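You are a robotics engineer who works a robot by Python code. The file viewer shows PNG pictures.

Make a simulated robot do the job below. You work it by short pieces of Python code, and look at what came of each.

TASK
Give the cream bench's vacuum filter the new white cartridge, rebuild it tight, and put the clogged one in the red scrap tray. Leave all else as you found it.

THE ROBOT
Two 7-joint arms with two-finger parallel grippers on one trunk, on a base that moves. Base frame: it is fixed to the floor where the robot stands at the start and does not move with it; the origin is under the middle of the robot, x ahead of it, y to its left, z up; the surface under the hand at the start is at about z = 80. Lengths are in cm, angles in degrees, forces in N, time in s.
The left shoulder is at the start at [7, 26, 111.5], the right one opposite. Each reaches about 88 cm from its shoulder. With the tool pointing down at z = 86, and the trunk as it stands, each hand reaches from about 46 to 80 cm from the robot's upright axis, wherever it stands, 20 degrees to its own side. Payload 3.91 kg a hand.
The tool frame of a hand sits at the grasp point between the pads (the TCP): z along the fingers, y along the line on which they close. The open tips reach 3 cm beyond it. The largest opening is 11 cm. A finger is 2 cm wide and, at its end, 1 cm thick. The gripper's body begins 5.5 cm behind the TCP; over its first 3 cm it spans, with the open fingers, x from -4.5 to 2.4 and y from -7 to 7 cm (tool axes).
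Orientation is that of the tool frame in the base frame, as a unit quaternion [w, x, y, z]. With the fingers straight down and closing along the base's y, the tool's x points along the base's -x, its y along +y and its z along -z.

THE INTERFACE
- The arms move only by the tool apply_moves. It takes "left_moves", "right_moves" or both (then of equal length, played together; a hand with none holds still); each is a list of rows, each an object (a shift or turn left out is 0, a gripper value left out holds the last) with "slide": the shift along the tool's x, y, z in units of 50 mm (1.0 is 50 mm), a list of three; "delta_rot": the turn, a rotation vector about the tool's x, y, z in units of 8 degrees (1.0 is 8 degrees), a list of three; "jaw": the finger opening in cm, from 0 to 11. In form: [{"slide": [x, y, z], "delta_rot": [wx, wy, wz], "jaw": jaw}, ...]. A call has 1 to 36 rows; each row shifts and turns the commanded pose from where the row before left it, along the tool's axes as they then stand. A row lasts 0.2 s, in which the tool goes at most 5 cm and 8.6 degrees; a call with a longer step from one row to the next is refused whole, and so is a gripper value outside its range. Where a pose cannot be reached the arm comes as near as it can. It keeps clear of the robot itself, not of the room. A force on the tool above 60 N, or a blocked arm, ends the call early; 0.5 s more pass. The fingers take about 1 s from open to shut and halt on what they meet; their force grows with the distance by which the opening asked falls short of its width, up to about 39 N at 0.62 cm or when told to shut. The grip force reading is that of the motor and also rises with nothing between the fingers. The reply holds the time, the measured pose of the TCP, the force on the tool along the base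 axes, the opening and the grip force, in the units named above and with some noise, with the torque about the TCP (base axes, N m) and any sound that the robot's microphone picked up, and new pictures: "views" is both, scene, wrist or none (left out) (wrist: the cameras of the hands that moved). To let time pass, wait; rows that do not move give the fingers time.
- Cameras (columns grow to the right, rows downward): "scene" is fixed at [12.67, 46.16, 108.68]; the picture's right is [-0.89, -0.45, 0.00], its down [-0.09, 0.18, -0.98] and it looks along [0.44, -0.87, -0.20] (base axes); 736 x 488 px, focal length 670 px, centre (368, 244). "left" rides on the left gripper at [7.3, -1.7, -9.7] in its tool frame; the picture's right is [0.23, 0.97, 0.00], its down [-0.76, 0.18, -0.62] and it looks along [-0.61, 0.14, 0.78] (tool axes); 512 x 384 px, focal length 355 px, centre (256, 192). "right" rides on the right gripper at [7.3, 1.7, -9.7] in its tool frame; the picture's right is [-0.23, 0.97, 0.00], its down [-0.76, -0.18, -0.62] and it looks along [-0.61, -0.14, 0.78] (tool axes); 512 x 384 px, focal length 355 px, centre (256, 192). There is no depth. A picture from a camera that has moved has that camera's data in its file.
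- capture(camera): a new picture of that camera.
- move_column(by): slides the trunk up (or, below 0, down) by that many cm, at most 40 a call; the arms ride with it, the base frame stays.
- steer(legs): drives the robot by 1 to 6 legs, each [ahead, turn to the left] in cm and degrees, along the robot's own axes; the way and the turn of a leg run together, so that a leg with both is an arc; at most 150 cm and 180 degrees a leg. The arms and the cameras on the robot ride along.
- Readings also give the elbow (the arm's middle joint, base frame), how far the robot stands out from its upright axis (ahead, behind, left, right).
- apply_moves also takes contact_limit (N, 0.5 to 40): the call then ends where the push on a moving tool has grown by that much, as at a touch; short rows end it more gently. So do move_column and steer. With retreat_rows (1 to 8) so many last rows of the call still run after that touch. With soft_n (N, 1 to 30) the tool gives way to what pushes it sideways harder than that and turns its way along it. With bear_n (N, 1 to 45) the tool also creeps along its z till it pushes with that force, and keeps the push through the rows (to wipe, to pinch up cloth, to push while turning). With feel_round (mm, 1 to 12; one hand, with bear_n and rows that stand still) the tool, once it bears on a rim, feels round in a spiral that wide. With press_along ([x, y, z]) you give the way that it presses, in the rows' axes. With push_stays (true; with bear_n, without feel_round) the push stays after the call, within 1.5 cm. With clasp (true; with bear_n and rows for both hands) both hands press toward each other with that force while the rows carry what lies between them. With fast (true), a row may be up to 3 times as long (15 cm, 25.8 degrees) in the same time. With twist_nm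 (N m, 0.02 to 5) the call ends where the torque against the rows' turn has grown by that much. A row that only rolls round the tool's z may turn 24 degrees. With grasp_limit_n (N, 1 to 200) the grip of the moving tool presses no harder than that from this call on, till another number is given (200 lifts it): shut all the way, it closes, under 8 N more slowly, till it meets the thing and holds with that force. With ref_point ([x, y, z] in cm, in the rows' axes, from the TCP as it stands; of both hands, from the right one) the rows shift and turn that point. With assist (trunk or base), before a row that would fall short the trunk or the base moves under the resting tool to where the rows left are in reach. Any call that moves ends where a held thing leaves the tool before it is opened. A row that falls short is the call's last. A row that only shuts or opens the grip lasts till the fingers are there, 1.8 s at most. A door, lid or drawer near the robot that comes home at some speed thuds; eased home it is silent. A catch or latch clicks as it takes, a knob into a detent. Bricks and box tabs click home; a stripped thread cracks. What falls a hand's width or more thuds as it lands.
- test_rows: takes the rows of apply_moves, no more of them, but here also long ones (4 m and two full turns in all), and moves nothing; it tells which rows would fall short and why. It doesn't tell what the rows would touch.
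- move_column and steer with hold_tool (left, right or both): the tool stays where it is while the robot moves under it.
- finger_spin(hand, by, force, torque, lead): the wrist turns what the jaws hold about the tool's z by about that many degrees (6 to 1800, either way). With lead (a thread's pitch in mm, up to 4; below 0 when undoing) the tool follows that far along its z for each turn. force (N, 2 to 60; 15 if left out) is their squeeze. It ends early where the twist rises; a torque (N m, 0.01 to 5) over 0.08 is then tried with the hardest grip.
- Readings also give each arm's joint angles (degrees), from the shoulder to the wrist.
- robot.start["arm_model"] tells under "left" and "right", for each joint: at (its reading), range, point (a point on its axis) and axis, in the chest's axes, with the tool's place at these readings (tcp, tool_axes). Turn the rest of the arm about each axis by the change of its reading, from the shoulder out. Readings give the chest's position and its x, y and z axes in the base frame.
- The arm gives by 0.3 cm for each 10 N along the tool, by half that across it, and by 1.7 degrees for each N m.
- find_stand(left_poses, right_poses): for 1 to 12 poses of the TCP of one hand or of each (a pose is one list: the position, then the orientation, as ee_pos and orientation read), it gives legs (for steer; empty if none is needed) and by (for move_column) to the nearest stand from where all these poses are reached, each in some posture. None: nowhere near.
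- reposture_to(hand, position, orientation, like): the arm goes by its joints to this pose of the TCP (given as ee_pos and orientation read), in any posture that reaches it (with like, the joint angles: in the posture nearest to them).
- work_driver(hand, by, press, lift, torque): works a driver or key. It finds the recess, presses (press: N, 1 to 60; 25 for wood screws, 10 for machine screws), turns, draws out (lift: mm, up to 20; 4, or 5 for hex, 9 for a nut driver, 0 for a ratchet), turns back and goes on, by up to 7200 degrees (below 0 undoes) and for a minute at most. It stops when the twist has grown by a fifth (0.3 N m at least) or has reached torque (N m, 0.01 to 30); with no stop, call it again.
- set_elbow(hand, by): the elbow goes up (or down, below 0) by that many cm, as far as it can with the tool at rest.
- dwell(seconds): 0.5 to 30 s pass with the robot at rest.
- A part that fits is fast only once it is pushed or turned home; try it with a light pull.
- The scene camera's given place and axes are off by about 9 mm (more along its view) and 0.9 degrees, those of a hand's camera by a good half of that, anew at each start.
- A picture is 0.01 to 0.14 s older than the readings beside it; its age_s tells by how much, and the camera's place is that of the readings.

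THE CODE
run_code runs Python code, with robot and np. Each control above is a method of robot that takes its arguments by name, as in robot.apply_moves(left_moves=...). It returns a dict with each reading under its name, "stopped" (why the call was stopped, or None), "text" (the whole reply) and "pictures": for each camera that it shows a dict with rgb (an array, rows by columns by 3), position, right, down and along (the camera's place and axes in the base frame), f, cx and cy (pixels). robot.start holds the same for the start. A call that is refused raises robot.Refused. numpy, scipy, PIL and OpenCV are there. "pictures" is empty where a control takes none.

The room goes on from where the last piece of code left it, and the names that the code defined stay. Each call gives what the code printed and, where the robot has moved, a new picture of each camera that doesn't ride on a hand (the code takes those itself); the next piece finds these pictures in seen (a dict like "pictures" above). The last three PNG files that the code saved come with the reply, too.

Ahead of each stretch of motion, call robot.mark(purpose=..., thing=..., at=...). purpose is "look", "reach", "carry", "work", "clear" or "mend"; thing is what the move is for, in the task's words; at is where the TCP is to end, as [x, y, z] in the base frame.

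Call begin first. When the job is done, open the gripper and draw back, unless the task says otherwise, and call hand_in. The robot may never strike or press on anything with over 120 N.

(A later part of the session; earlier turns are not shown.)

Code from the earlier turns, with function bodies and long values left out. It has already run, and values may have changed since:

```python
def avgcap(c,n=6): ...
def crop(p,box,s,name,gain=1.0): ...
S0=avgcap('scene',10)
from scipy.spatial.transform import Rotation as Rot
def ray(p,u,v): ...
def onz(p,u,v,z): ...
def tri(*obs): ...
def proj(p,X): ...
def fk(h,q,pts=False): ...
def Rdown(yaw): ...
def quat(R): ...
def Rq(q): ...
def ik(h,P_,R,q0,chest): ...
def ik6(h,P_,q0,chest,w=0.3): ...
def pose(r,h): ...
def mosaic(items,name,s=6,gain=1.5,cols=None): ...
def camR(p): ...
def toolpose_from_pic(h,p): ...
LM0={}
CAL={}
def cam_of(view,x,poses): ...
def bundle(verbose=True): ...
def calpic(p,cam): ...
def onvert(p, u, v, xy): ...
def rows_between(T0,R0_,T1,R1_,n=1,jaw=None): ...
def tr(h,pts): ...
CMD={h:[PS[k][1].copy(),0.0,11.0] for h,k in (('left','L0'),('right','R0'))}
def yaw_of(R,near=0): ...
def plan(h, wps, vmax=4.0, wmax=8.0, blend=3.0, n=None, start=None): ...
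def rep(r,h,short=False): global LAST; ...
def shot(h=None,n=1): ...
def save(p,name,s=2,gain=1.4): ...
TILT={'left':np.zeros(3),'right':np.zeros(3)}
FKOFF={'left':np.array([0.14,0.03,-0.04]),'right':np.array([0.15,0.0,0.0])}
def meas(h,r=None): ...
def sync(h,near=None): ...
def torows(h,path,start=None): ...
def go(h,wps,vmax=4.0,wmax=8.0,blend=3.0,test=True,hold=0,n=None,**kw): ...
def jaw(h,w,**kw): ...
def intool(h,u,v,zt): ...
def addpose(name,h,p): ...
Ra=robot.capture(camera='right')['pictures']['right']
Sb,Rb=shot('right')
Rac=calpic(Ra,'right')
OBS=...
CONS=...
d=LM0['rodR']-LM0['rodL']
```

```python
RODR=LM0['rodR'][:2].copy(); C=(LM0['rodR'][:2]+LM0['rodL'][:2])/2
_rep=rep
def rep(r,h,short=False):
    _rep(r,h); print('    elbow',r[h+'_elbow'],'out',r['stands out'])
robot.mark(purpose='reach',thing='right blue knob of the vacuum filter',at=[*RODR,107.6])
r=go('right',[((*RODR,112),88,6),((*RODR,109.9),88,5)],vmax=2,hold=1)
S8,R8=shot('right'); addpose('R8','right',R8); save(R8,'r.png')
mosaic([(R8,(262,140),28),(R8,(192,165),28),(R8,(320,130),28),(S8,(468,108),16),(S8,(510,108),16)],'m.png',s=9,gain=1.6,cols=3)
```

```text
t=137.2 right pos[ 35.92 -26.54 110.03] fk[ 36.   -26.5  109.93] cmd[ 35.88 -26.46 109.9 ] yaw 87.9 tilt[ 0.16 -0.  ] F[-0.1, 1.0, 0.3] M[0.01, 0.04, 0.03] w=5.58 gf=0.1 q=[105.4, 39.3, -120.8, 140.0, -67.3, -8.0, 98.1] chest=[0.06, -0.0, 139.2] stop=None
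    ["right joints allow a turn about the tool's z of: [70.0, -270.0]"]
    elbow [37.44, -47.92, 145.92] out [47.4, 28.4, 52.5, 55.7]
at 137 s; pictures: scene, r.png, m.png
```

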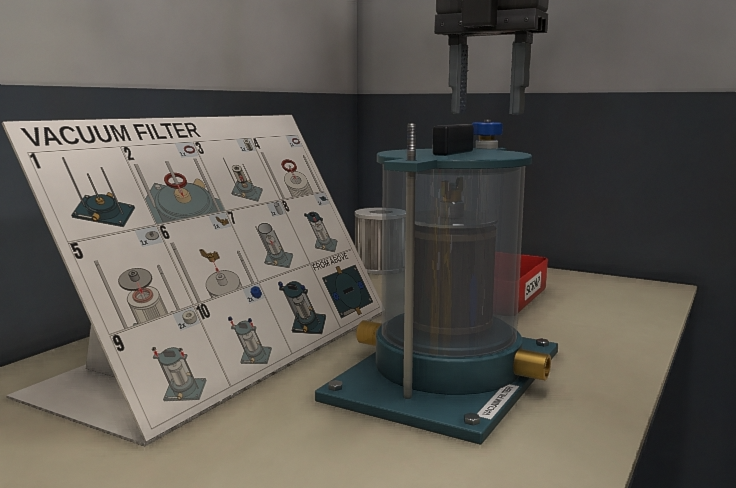

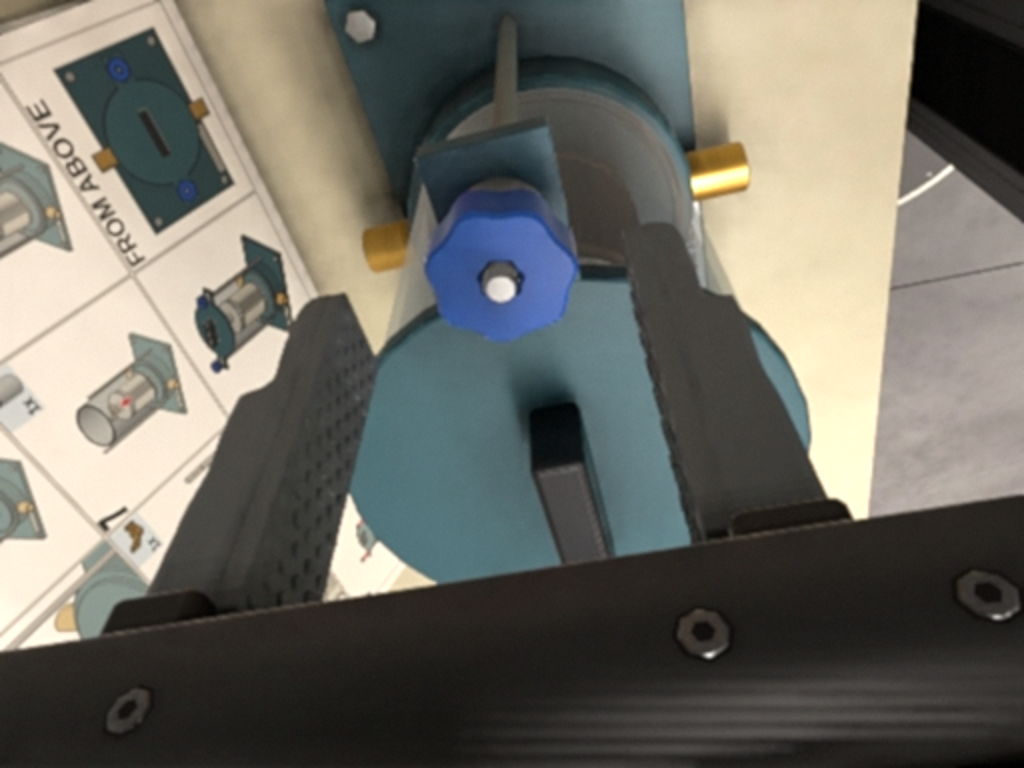

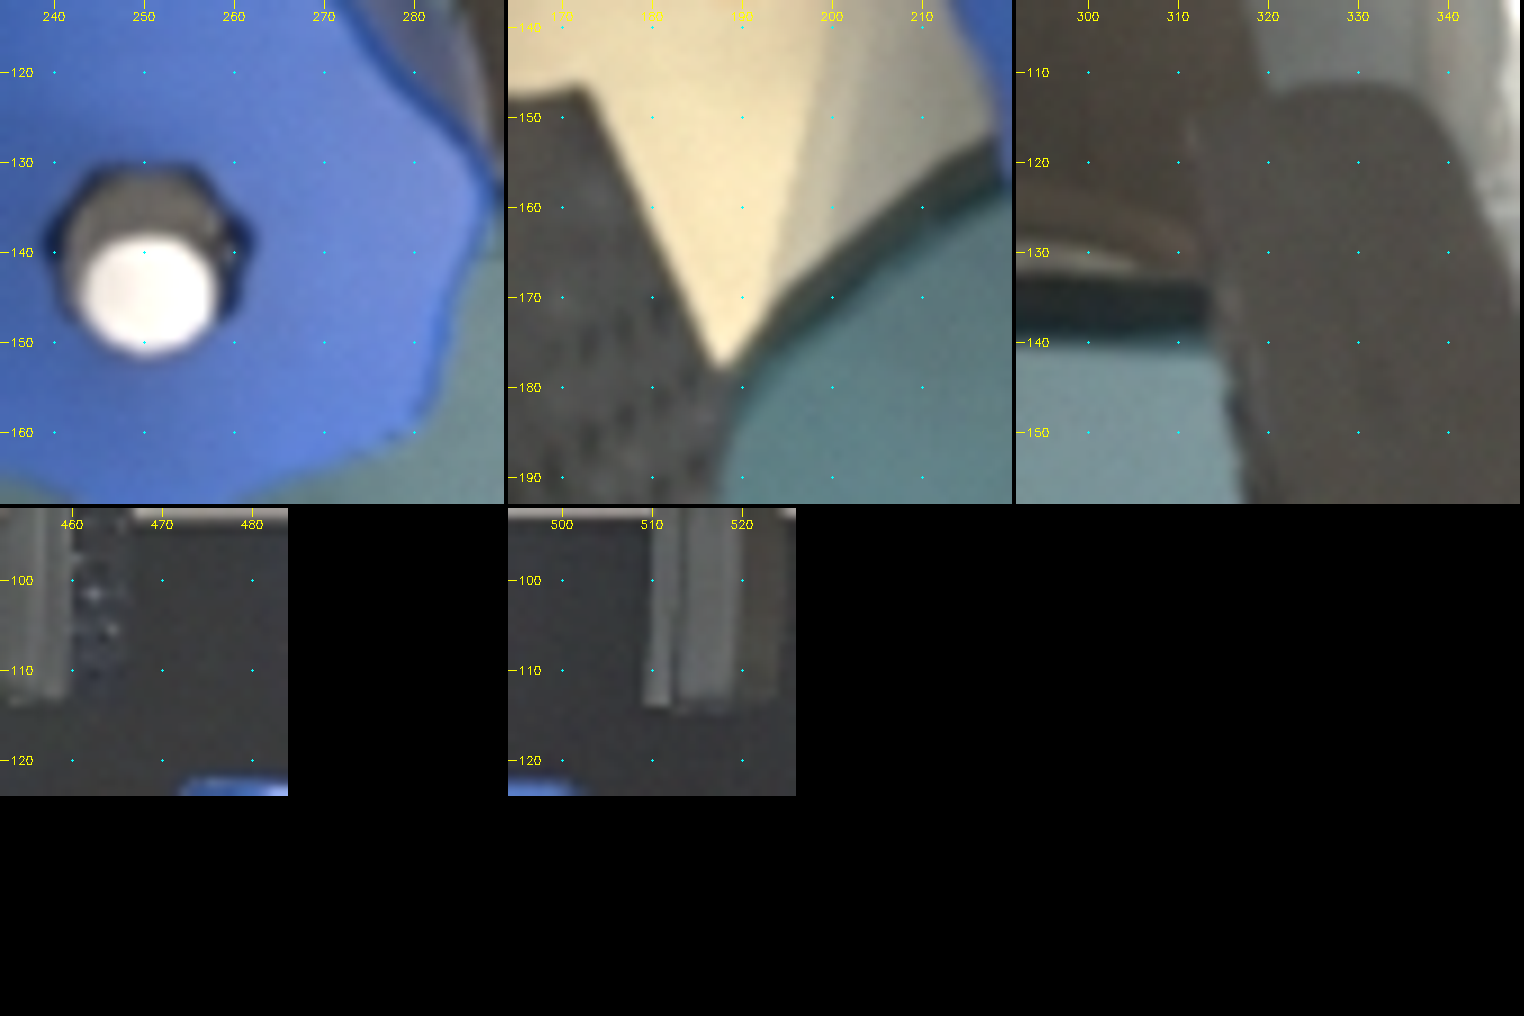

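```python
FKOFF['right']=np.array([-0.1,0.0,0.05]); addpose('R8','right',R8)
def torows(h,path,start=None):
    c=start or CMD[h]; Tp=np.array(c[0]);jp=c[2]; Rp=Rot.from_rotvec(TILT[h]).as_matrix()@Rdown(c[1]); rows=[]; m=min(len(path),6); jf=path[-1,4]
    for i,w in enumerate(path):
        R=Rot.from_rotvec(TILT[h]*max(0,1-(i+1)/m)).as_matrix()@Rdown(w[3])
        row={'slide':[float(x) for x in Rp.T@(w[:3]-Tp)/5],'delta_rot':[float(x) for x in np.degrees(Rot.from_matrix(Rp.T@R).as_rotvec())/8]}
        j=w[4]
        if abs(j-jf)<0.5 and abs(j-c[2])>1e-6: j=jf
        if abs(j-jp)>=0.5 or (j==jf and abs(j-jp)>1e-6): row['jaw']=float(np.clip(j,0,11)); jp=j
        rows.append(row);Tp=w[:3];Rp=R
    return rows
OBS+=[('R8','rodR',250.5,144.6,.6),('R8',('f','R8',1,-1,2.79),172.6,146.3,1.5),('S',('f','R8',-1,1,2.79),509,114,.7),('S',('f','R8',-1,-1,2.79),459.6,113,.7)]
PS=bundle(False); _,T,R=PS['R8']; d=LM0['rodR']-T; print(T,d,LM0['rodR'],CAL['right'])
if np.abs(d[:2]).max()<0.2:
    tgt=CMD['right'][0]+np.array([d[0],d[1],107.55-T[2]])
    r=go('right',[(tgt,88,4.3)],vmax=1.2); RODRcmd=tgt.copy()
    robot.mark(purpose='work',thing='right blue knob: unscrew',at=[*RODR,108.6])
    r=robot.finger_spin(hand='right',by=-1800,lead=-1.25,force=20,torque=1.5); rep(r,'right')
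    S9,R9=shot('right'); save(R9,'r.png'); crop(S9,(400,50,580,180),7,'s.png',1.6)
```

```text
[ 35.98 -26.55 110.03] [-0.12  0.1  -3.56] [ 35.87 -26.45 106.46] [ 0.19  0.46  0.17 -0.22 -0.06  0.58]
t=138.6 right pos[ 35.77 -26.39 107.53] fk[ 35.73 -26.31 107.46] cmd[ 35.76 -26.36 107.42] yaw 87.9 tilt[0.   0.16] F[-0.2, 0.0, 0.7] M[0.01, -0.02, -0.01] w=4.37 gf=0.1 q=[101.7, 38.1, -123.0, 138.2, -65.5, -12.4, 96.9] chest=[0.05, -0.04, 139.38] stop=None
    ["right joints allow a turn about the tool's z of: [70.0, -270.0]"]
    elbow [38.02, -47.33, 144.21] out [47.4, 28.4, 52.6, 55.2]
t=201.8 right pos[ 35.78 -26.38 107.84] fk[ 35.87 -26.46 107.72] cmd[ 35.76 -26.36 107.42] yaw -22.5 tilt[ 0.11 -0.02] F[0.8, 0.0, -0.6] M[0.0, 0.0, 0.03] w=5.11 gf=0.0 q=[87.4, 42.7, -100.1, 138.7, -83.7, -10.3, -151.8] chest=[0.04, -0.04, 139.36] stop=None
    ['left_mean force: [-0.03, -0.19, 0.15]', 'right_mean force: [-0.1, -0.09, 0.18]', 'fingers rolled: -970.0', 'strokes: 6']
    elbow [36.93, -49.28, 137.6] out [47.4, 28.4, 52.5, 56.5]
at 202 s; pictures: scene, r.png, s.png
```

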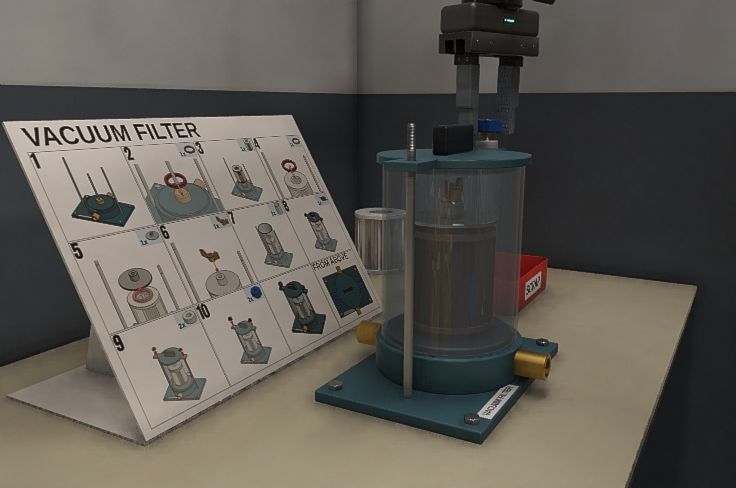

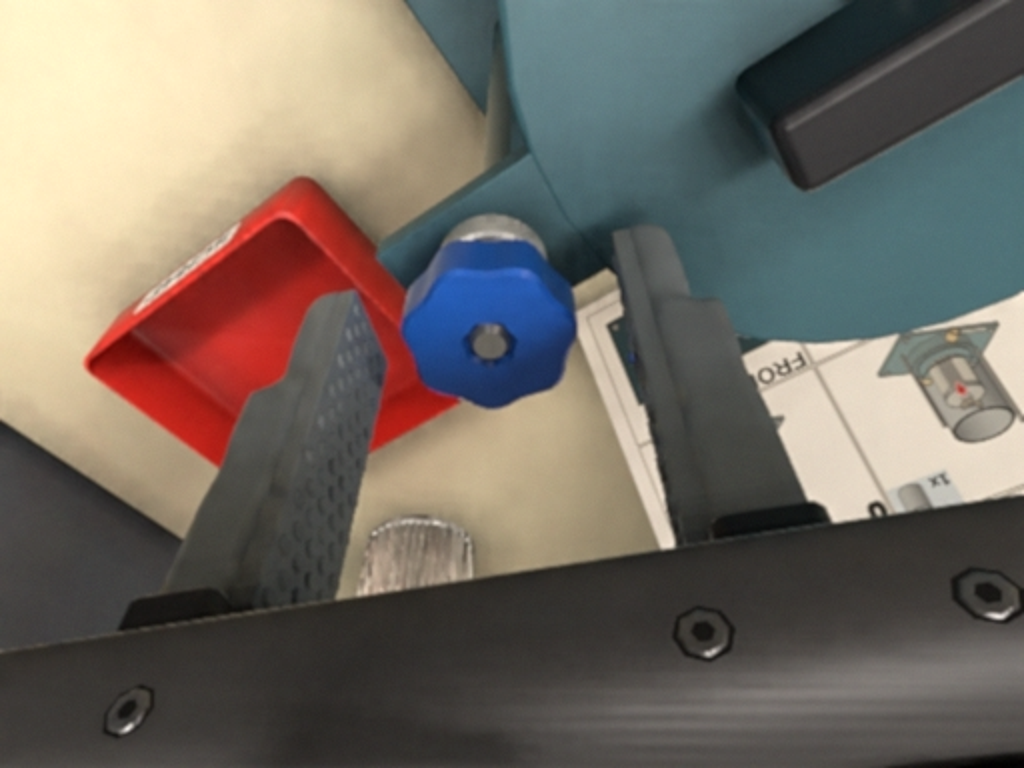

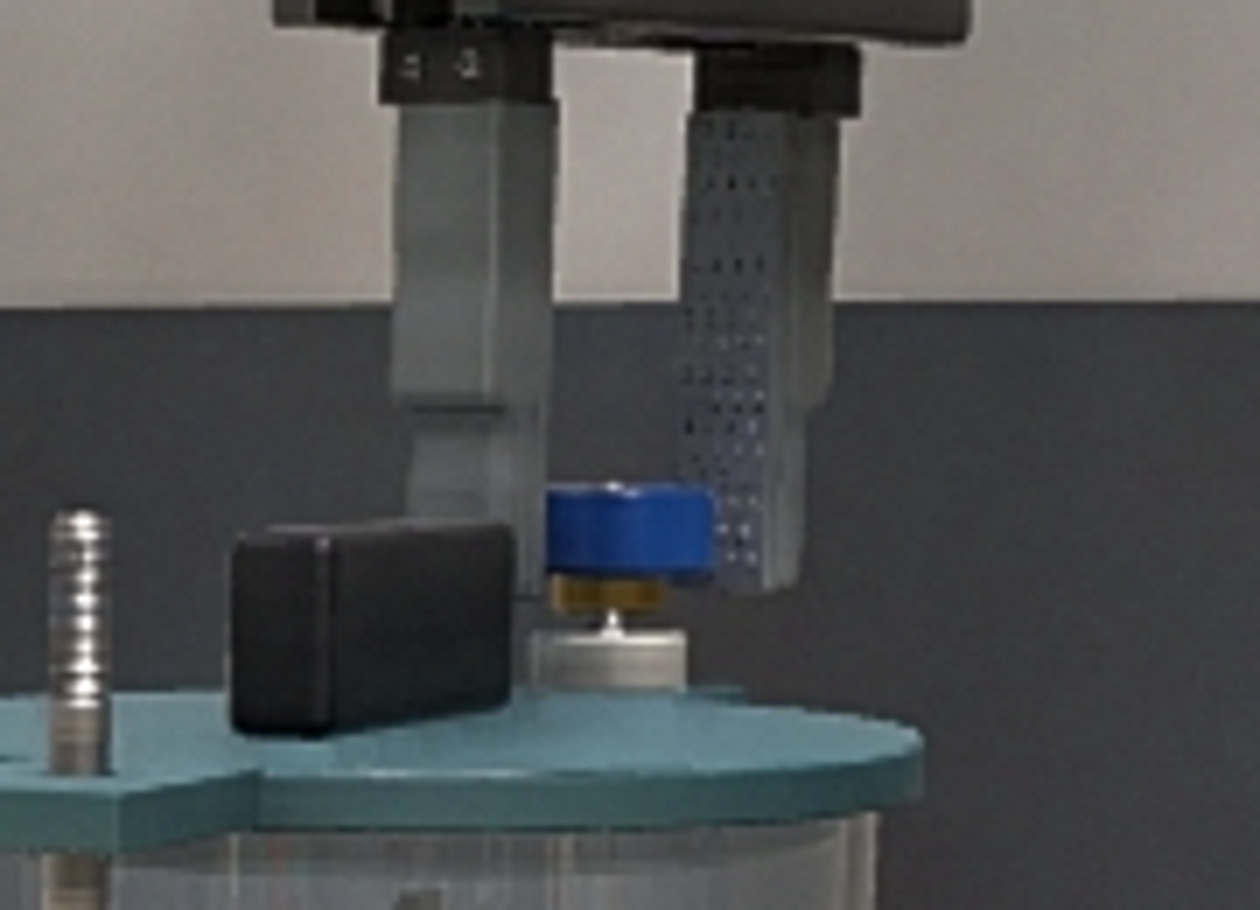

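```python
CMD['right'][1]=337.5; addpose('R9','right',R9)
r=robot.finger_spin(hand='right',by=-1080,lead=-1.25,force=15); rep(r,'right')
S10,R10=shot('right'); save(R10,'r.png'); crop(S10,(400,50,580,180),7,'s.png',1.6)
```

```text
t=244.7 right pos[ 35.87 -26.37 108.31] fk[ 35.89 -26.43 108.23] cmd[ 35.76 -26.36 107.42] yaw 337.3 tilt[-0.18  0.27] F[-0.6, -0.2, 0.4] M[0.01, 0.0, -0.04] w=3.3 gf=13.4 q=[91.4, 42.6, -105.0, 138.6, -79.4, -9.6, -152.3] chest=[0.05, -0.05, 139.51] stop=it has come off its thread and is still held
    ['fingers rolled: -540.0', 'strokes: 4']
    elbow [36.69, -49.48, 139.5] out [47.4, 28.4, 52.6, 56.7]
at 245 s; pictures: scene, r.png, s.png
```

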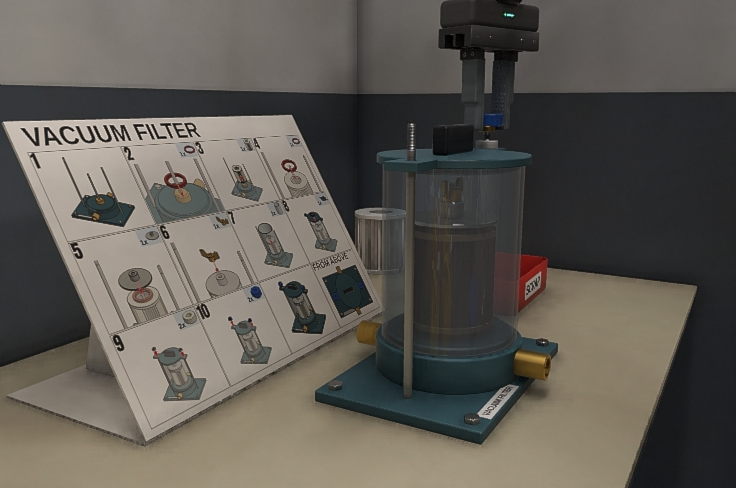

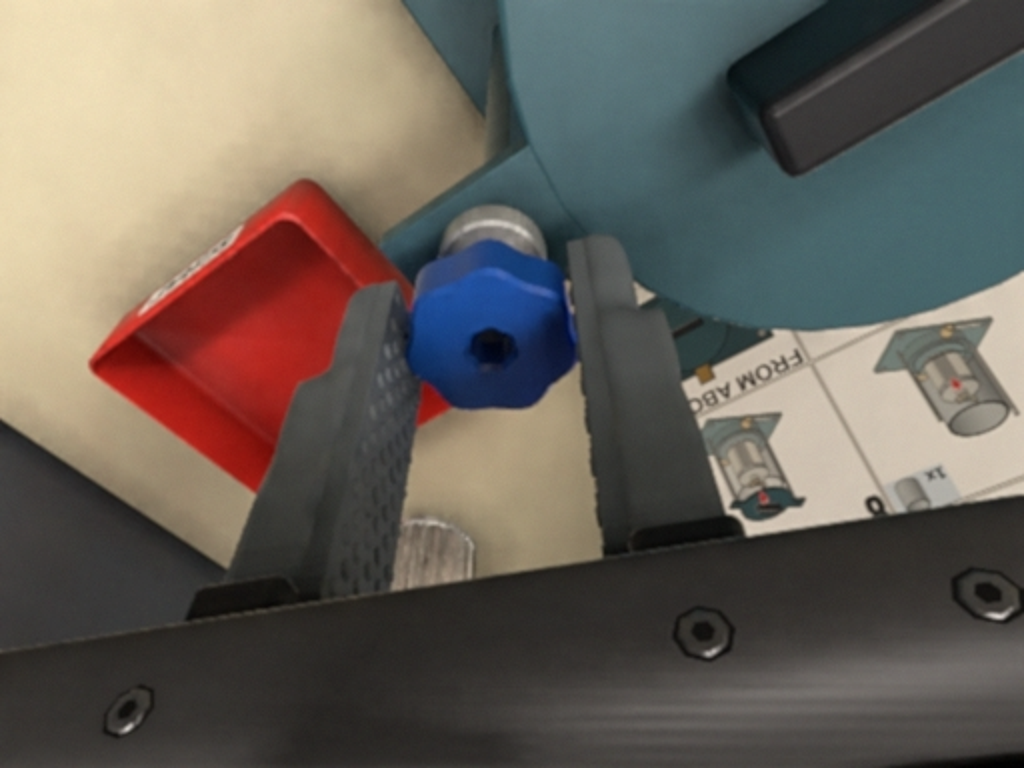

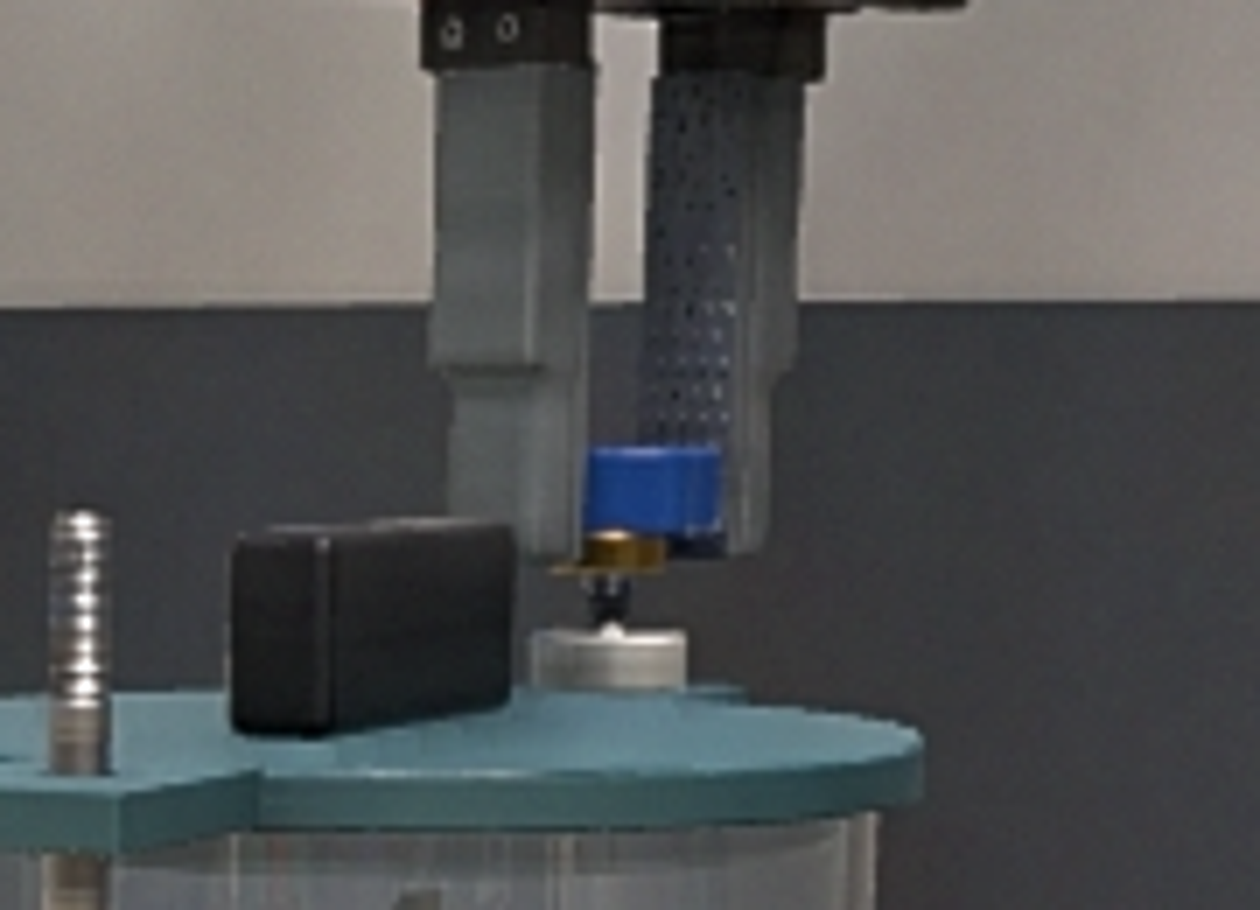

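```python
sync('right',337); CMD['right'][2]=0
chest=np.array([0,0,139.4]); q0=np.array([70,45,-110,110,-62,-25])
for z in (83.3,95):
  print('z',z)
  for x in (20,24,28,32,44):
    print(x,[ (y,)+(lambda t:(round(t[4][1]),round(t[0][3]),round(t[3])) if t[1]<0.1 else ('X',))(ik6('right',np.array([x,y,z]),q0,chest)) for y in (-18,-26,-34,-40,-46,-52,-62)])
def tst(h,wps,**kw):
    path=plan(h,wps,vmax=12,wmax=30); return robot.test_rows(**{h+'_moves':torows(h,path)})['text']
p0=CMD['right'][0]; up=((p0[0],p0[1],111.3),None)
for P_,yaw in [((28,7,85.5),268),((33,5,85.5),268),((26,-2,83.3),268),((22,-18,83.3),268),((22,-26,83.3),268),((22,-34,83.3),268),((30,-35,83.3),268),((40,0,102),268)]:
    print(P_,tst('right',[up,((36,P_[1],110),yaw),((P_[0],P_[1],95),yaw),(P_,yaw)]))
```

```text
sync right [ 35.84 -26.42 108.29] 337.2 [ 0.3   0.24 -0.  ]
z 83.3
20 [(-18, -39, 118, -177), (-26, -50, 121, 154), (-34, -57, 119, 126), (-40, -60, 116, 113), (-46, -61, 111, 104), (-52, -62, 104, 99), (-62, -63, 88, 90)]
24 [(-18, -40, 115, 176), (-26, -50, 117, 154), (-34, -56, 116, 131), (-40, -59, 112, 118), (-46, -61, 107, 108), (-52, -62, 100, 100), (-62, -62, 85, 89)]
28 [(-18, -40, 111, 170), (-26, -49, 113, 152), (-34, -55, 111, 133), (-40, -58, 108, 120), (-46, -60, 103, 110), (-52, -61, 96, 101), (-62, -62, 80, 88)]
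32 [(-18, -40, 106, 165), (-26, -48, 108, 150), (-34, -54, 106, 133), (-40, -57, 103, 121), (-46, -59, 98, 111), (-52, -60, 91, 102), (-62, -61, 74, 88)]
44 [(-18, -38, 85, 149), (-26, -44, 87, 139), (-34, -50, 85, 127), (-40, -52, 82, 118), (-46, -54, 76, 109), (-52, -55, 68, 99), (-62, -55, 44, 82)]
z 95
20 [(-18, -25, 142, -131), (-26, -39, 144, -159), (-34, -57, 142, 164), (-40, -62, 137, 139), (-46, -64, 131, 121), (-52, -64, 123, 110), (-62, -64, 107, 98)]
24 [(-18, -31, 138, -147), (-26, -45, 140, -168), (-34, -57, 138, 162), (-40, -61, 133, 142), (-46, -63, 127, 125), (-52, -64, 119, 112), (-62, -64, 103, 98)]
28 [(-18, -35, 133, -159), (-26, -47, 135, -177), (-34, -56, 133, 159), (-40, -60, 128, 142), (-46, -62, 122, 127), (-52, -63, 114, 114), (-62, -64, 98, 97)]
32 [(-18, -37, 127, -168), (-26, -47, 129, 176), (-34, -56, 127, 156), (-40, -59, 123, 141), (-46, -62, 117, 127), (-52, -63, 109, 115), (-62, -63, 92, 97)]
44 [(-18, -39, 105, 169), (-26, -46, 107, 158), (-34, -52, 105, 145), (-40, -55, 101, 134), (-46, -58, 96, 123), (-52, -59, 88, 112), (-62, -60, 69, 94)]
(28, 7, 85.5) every row is in reach
(33, 5, 85.5) every row is in reach
(26, -2, 83.3) every row is in reach
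(22, -18, 83.3) every row is in reach
(22, -26, 83.3) every row is in reach
(22, -34, 83.3) every row is in reach
(30, -35, 83.3) every row is in reach
(40, 0, 102) every row is in reach
at 245 s; pictures: scene
```

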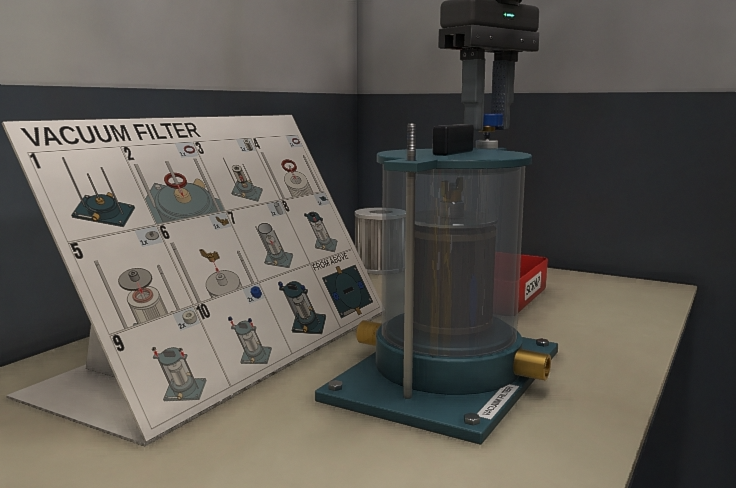

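```python
KR=np.array([29.0,-42.0])
robot.mark(purpose='carry',thing='right blue knob to the bench',at=[*KR,83.4])
p0=CMD['right'][0]
r=go('right',[((p0[0],p0[1],111.6),None),((35,-37,108),300),((31,-41,95),275),((*KR,89),268),((*KR,84.5),268)],blend=[1.2,5,4,2],vmax=3.2)
r=go('right',[((*KR,82.8),268)],vmax=0.3,contact_limit=2.5)
S11,R11=shot('right'); save(R11,'r.png')
```

```text
t=248.0 right pos[ 29.12 -41.97  84.4 ] fk[ 29.08 -41.96  84.51] cmd[ 29.  -42.   84.5] yaw 268.2 tilt[-0.24  0.08] F[-0.4, -0.4, 0.0] M[0.01, 0.02, 0.02] w=3.28 gf=37.6 q=[60.6, 61.6, -121.5, 107.9, -36.2, -28.2, -142.2] chest=[0.06, 0.07, 139.71] stop=None
    ["right joints allow a turn about the tool's z of: [320.0, -30.0]"]
    elbow [23.74, -58.17, 128.43] out [47.4, 28.4, 52.6, 66.0]
t=250.1 right pos[ 29.18 -42.02  83.11] fk[ 29.11 -41.91  83.23] cmd[ 29.  -42.   82.8] yaw 268.3 tilt[-0.24  0.08] F[0.2, 0.4, 1.3] M[-0.04, -0.04, 0.0] w=3.28 gf=37.2 q=[58.9, 60.4, -121.4, 105.6, -34.3, -27.7, -143.3] chest=[0.04, 0.04, 139.71] stop=stopped in row 8 (right hand): the force on the tool changed by as much as was asked; the commanded pose now lies on the row's line, as far along as the tool got
    ["right joints allow a turn about the tool's z of: [320.0, -30.0]", "stopped in row 8 (right hand): the force on the tool changed by as much as was asked; the commanded pose now lies on the row's line, as far along as the tool got"]
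    elbow [23.94, -57.69, 127.62] out [47.4, 28.4, 52.6, 65.6]
sync right [ 29.08 -41.97  83.19] 268.2 [0.13 0.24 0.  ]
at 250 s; pictures: scene, r.png
```

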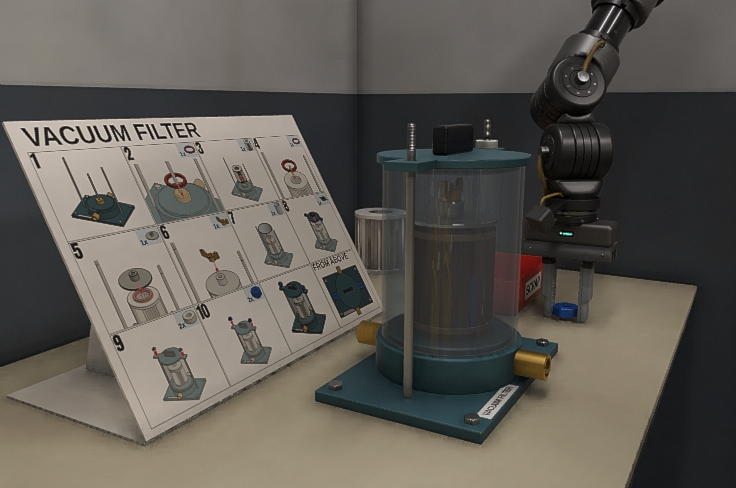

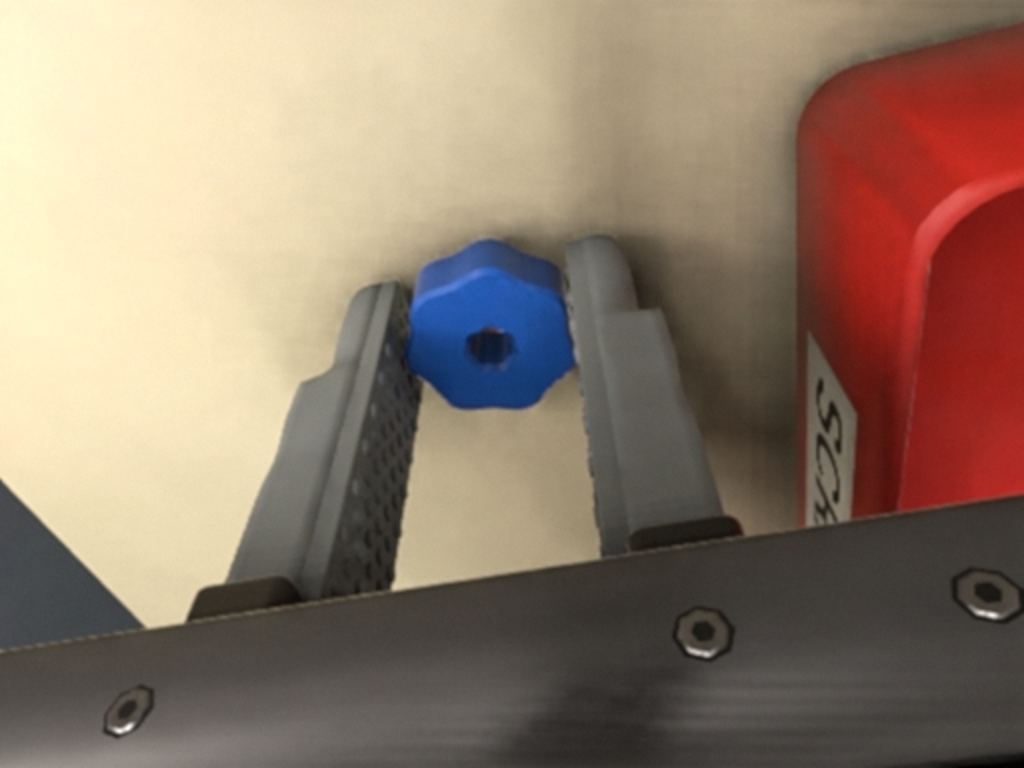

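```python
KRpose=CMD['right'][0].copy()
robot.mark(purpose='clear',thing='right blue knob',at=[*KR,87])
jaw('right',4.6)
robot.mark(purpose='reach',thing='right white spacer',at=[*RODR,106.5])
r=go('right',[((*KRpose[:2],89),None),((31.5,-41,96),None),((35.5,-37,111.3),None),((*RODR,111.3),None,4.0),((*RODR,107.3),None,3.8)],blend=[3,4,4,2],vmax=3.2,hold=1)
S12,R12=shot('right'); addpose('R12','right',R12); save(R12,'r.png')
mosaic([(R12,(248,180),28),(S12,(485,135),30)],'m.png',s=10,gain=1.6)
```

```text
t=250.8 right pos[ 29.19 -42.04  83.1 ] fk[ 29.04 -41.97  83.19] cmd[ 29.08 -41.97  83.19] yaw 268.3 tilt[-0.24  0.08] F[0.2, -0.3, 0.2] M[0.01, 0.0, 0.01] w=4.58 gf=0.0 q=[58.8, 60.4, -121.4, 105.5, -34.3, -27.7, -143.3] chest=[0.03, 0.06, 139.71] stop=None
    ['left_mean force: [0.12, -0.21, 0.18]', 'right_mean force: [-0.17, 0.33, -0.2]', "right joints allow a turn about the tool's z of: [320.0, -30.0]"]
    elbow [23.99, -57.66, 127.39] out [47.4, 28.4, 52.6, 65.6]
t=254.7 right pos[ 35.89 -26.48 107.32] fk[ 35.84 -26.58 107.28] cmd[ 35.88 -26.46 107.3 ] yaw 268.1 tilt[0.08 0.08] F[-0.5, 0.3, 0.5] M[0.0, 0.02, -0.02] w=3.78 gf=0.0 q=[96.6, 40.5, -116.6, 137.5, -70.8, -12.8, -84.5] chest=[0.06, 0.01, 139.8] stop=None
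    ["right joints allow a turn about the tool's z of: [250.0, -80.0]"]
    elbow [37.62, -48.43, 142.07] out [47.4, 28.4, 52.7, 56.1]
at 255 s; pictures: scene, r.png, m.png
```

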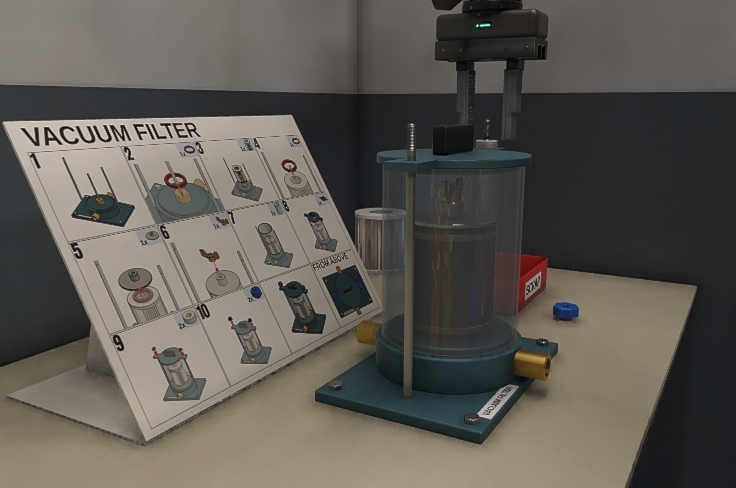

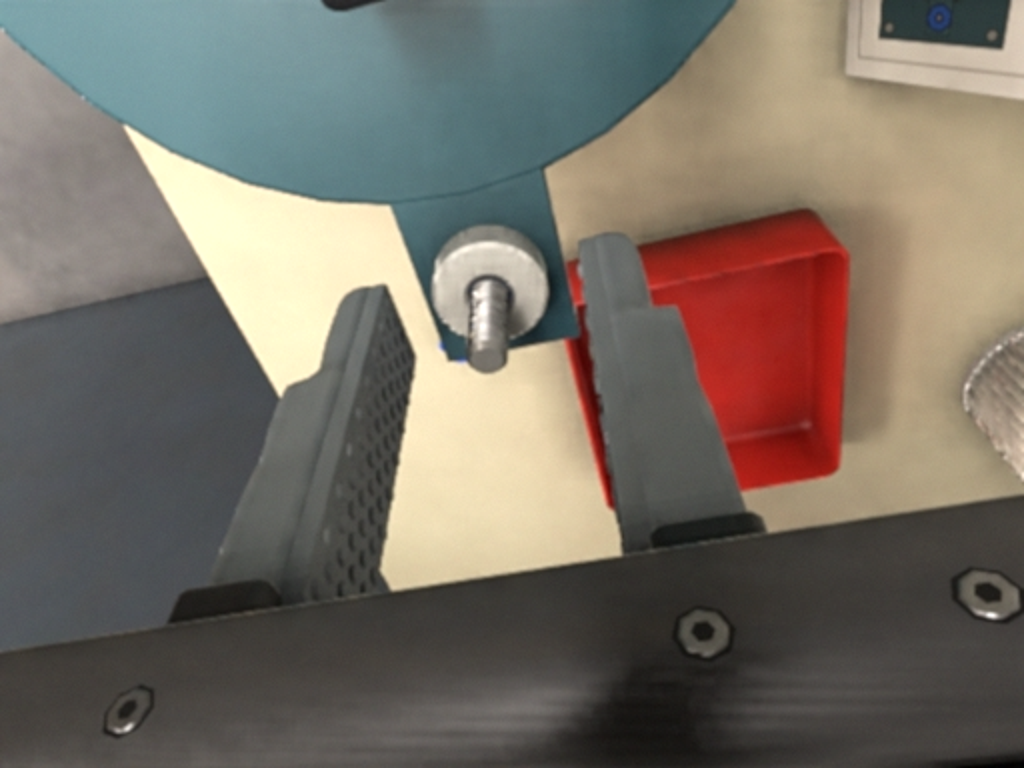

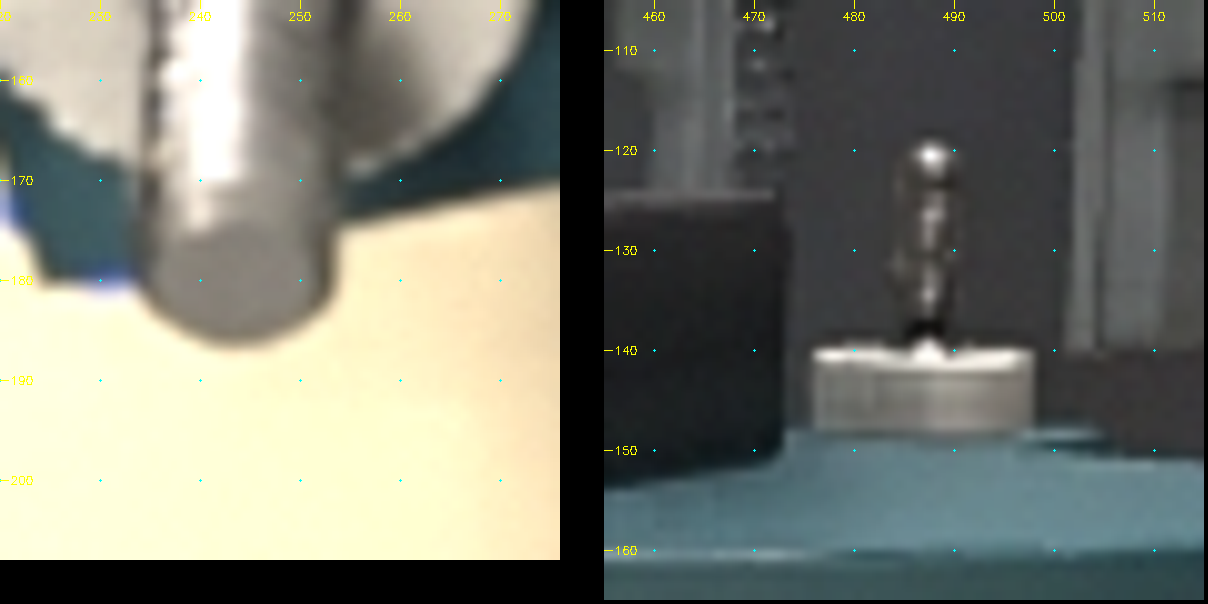

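```python
OBS+=[('R12','rodR',243.7,180.3,.6),('S',('f','R12',1,-1,1.89),501.2,140.1,.6),('R12','b3',429.6,29,1),('R12','b4',439.3,19.5,1),('R9','rodR',245,171.5,1)]
PS=bundle(False); _,T,R=PS['R12']; d=LM0['rodR']-T; print(T,d,LM0['rodR'],CAL['right'])
assert np.abs(d[:2]).max()<0.25
tgt=CMD['right'][0]+np.array([d[0],d[1],106.5-T[2]])
r=go('right',[(tgt,None,3.3)],vmax=0.6)
r=jaw('right',0,grasp_limit_n=15)
S13,R13=shot('right'); save(R13,'r.png'); SPR=meas('right')[0]; print(SPR)
crop(S13,(400,50,580,180),7,'s.png',1.6)
```

```text
[ 35.86 -26.52 107.25] [-0.03  0.1  -0.81] [ 35.83 -26.43 106.44] [ 0.16  0.51  0.16 -0.11  0.02  0.69]
t=255.7 right pos[ 35.74 -26.38 106.55] fk[ 35.75 -26.42 106.55] cmd[ 35.85 -26.36 106.55] yaw 268.1 tilt[0.16 0.16] F[-0.5, -0.5, 0.2] M[0.02, 0.02, 0.03] w=3.3 gf=0.1 q=[95.4, 40.1, -116.8, 137.0, -70.5, -14.0, -84.6] chest=[0.06, -0.04, 139.8] stop=None
    ["right joints allow a turn about the tool's z of: [250.0, -80.0]"]
    elbow [37.6, -48.36, 141.31] out [47.4, 28.4, 52.6, 56.0]
t=256.6 right pos[ 35.77 -26.37 106.57] fk[ 35.76 -26.41 106.58] cmd[ 35.85 -26.36 106.55] yaw 268.1 tilt[0.08 0.08] F[0.5, 0.8, 0.4] M[0.01, -0.03, 0.0] w=2.33 gf=14.5 q=[95.4, 40.1, -116.7, 137.0, -70.6, -13.9, -84.7] chest=[0.06, -0.02, 139.79] stop=None
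    ['left_mean force: [-0.19, 0.18, -0.06]', 'right_mean force: [0.07, -0.08, 0.01]', "right joints allow a turn about the tool's z of: [250.0, -80.0]"]
    elbow [37.6, -48.36, 141.31] out [47.4, 28.4, 52.6, 56.0]
[ 35.75 -26.46 106.58]
at 257 s; pictures: scene, r.png, s.png
```

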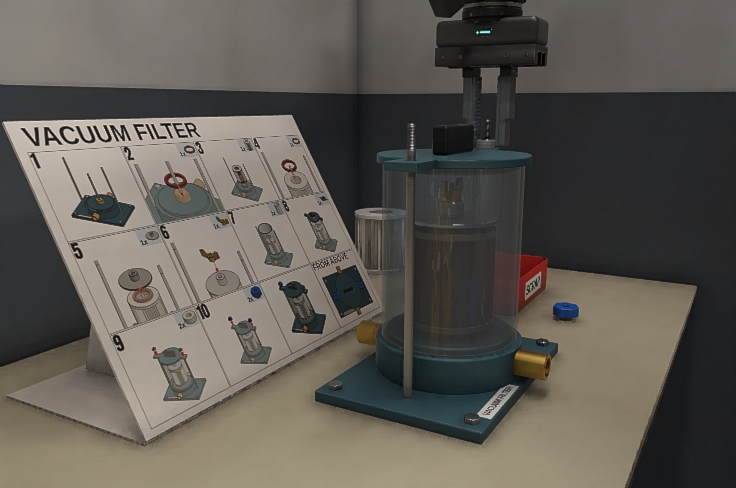

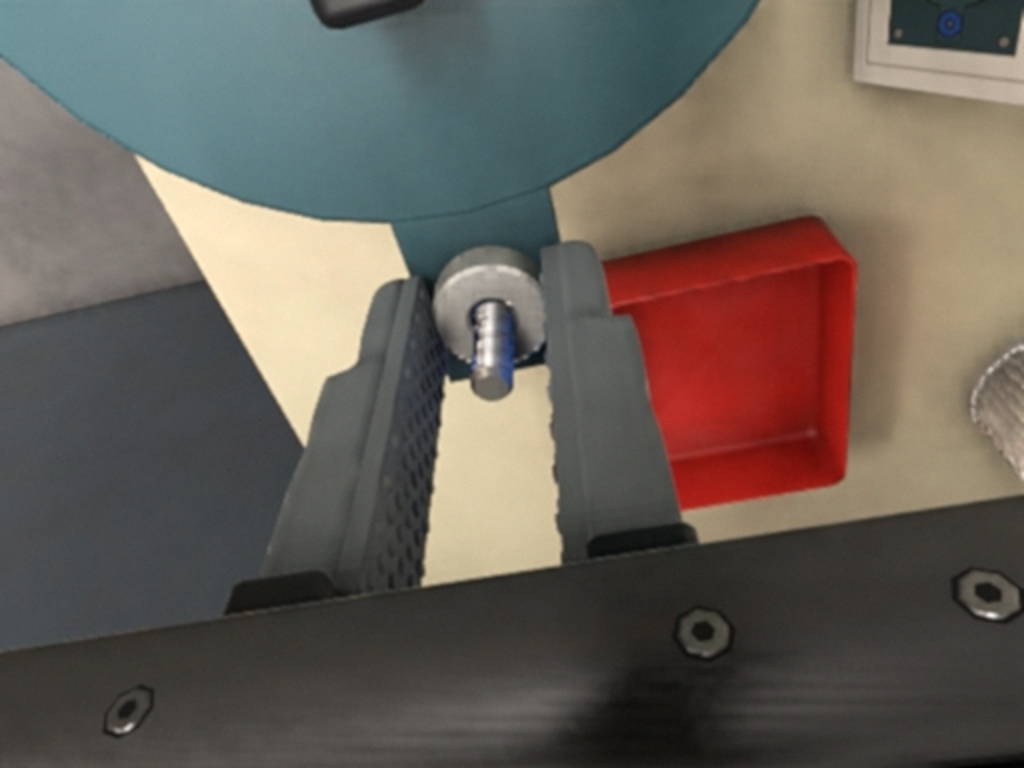

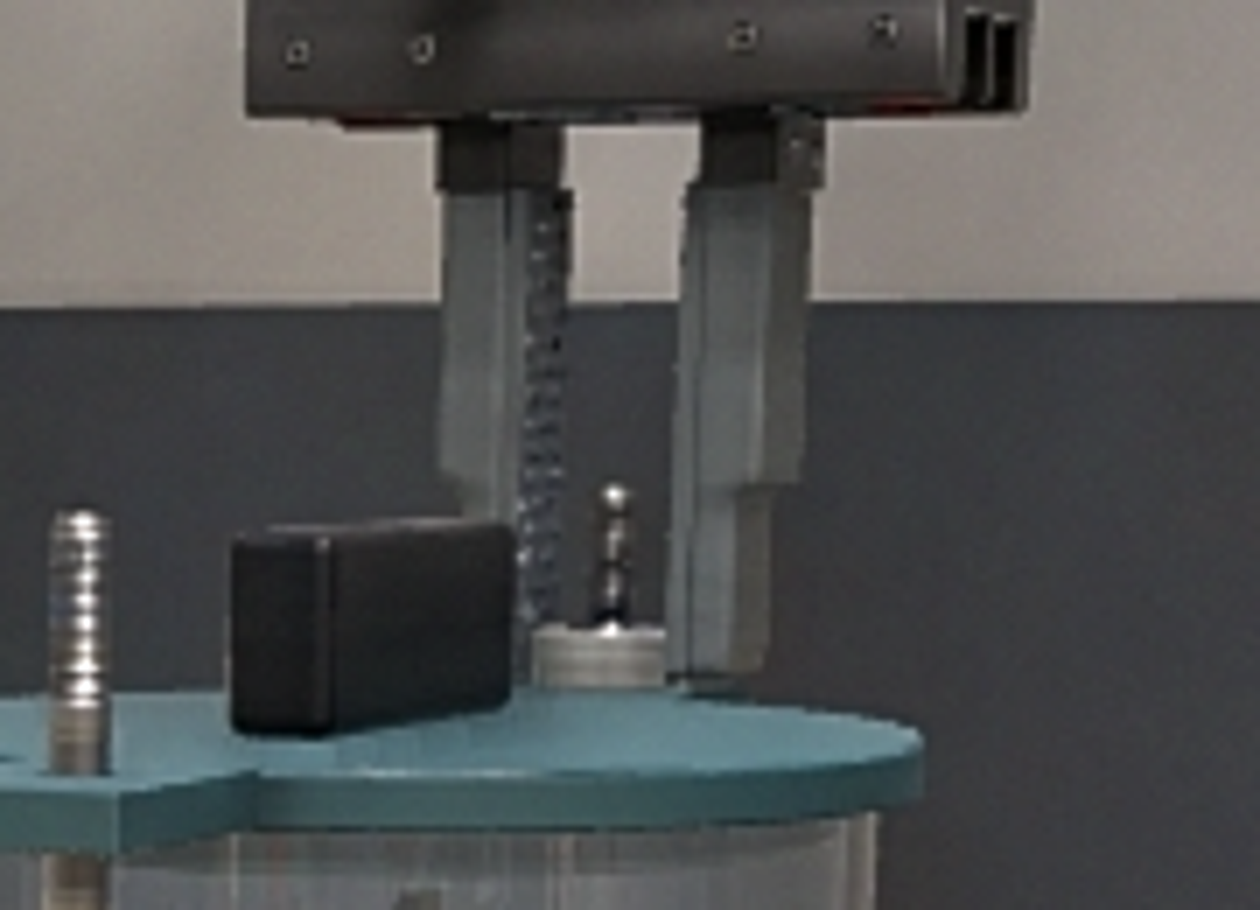

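```python
SPRcmd=CMD['right'][0].copy(); SR_=np.array([26.3,-37.3])
robot.mark(purpose='carry',thing='right white spacer to the bench',at=[*SR_,83.3])
p0=CMD['right'][0]
r=go('right',[((p0[0],p0[1],111.6),None),((33.5,-37.5,108),None),((27,-38,94),None),((*SR_,88),268),((*SR_,84.3),268)],blend=[1.2,5,4,2],vmax=3.2)
r=go('right',[((*SR_,82.8),268)],vmax=0.3,contact_limit=2.5)
S14,R14=shot('right'); save(R14,'r.png')
# handle of the lid
R9c=calpic(R9,'right'); Rbc=calpic(Rb,'right'); R8c=calpic(R8,'right'); Sc=calpic(S0,'scene')
print(onvert(Sc,453,125.3,C))
for n,(p,u,v) in dict(a=(R8c,267,237),b=(R8c,291,232),c=(Rbc,297,225),d=(Rbc,313,222)).items(): print(n,onz(p,u,v,106.0))
```

```text
t=260.0 right pos[ 26.15 -37.23  84.4 ] fk[ 26.18 -37.27  84.28] cmd[ 26.3 -37.3  84.3] yaw 267.7 tilt[-0.08  0.08] F[0.7, 0.4, -0.2] M[0.0, 0.01, -0.02] w=2.33 gf=14.0 q=[58.4, 57.3, -122.9, 114.3, -36.5, -36.9, -134.2] chest=[0.01, -0.05, 139.54] stop=None
    ["right joints allow a turn about the tool's z of: [310.0, -40.0]"]
    elbow [25.38, -56.4, 126.42] out [47.4, 28.4, 52.6, 64.5]
t=262.0 right pos[ 26.2  -37.42  83.2 ] fk[ 26.22 -37.37  83.19] cmd[ 26.3 -37.3  82.8] yaw 267.7 tilt[-0.08  0.08] F[-0.9, 0.5, 0.5] M[-0.01, -0.03, 0.02] w=2.33 gf=14.5 q=[57.0, 56.6, -122.7, 112.2, -34.9, -36.3, -135.6] chest=[0.03, -0.08, 139.54] stop=stopped in row 7 (right hand): the force on the tool changed by as much as was asked; the commanded pose now lies on the row's line, as far along as the tool got
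    ["right joints allow a turn about the tool's z of: [320.0, -40.0]", "stopped in row 7 (right hand): the force on the tool changed by as much as was asked; the commanded pose now lies on the row's line, as far along as the tool got"]
    elbow [25.34, -56.02, 125.57] out [47.4, 28.4, 52.5, 64.2]
sync right [ 26.22 -37.41  83.19] 267.7 [0.04 0.07 0.  ]
(np.float64(106.06), np.float64(-0.1))
a [ 36.78 -20.43 106.  ]
b [ 35.44 -20.45 106.  ]
c [ 36.7  -20.47 106.  ]
d [ 35.48 -20.44 106.  ]
at 262 s; pictures: scene, r.png
```

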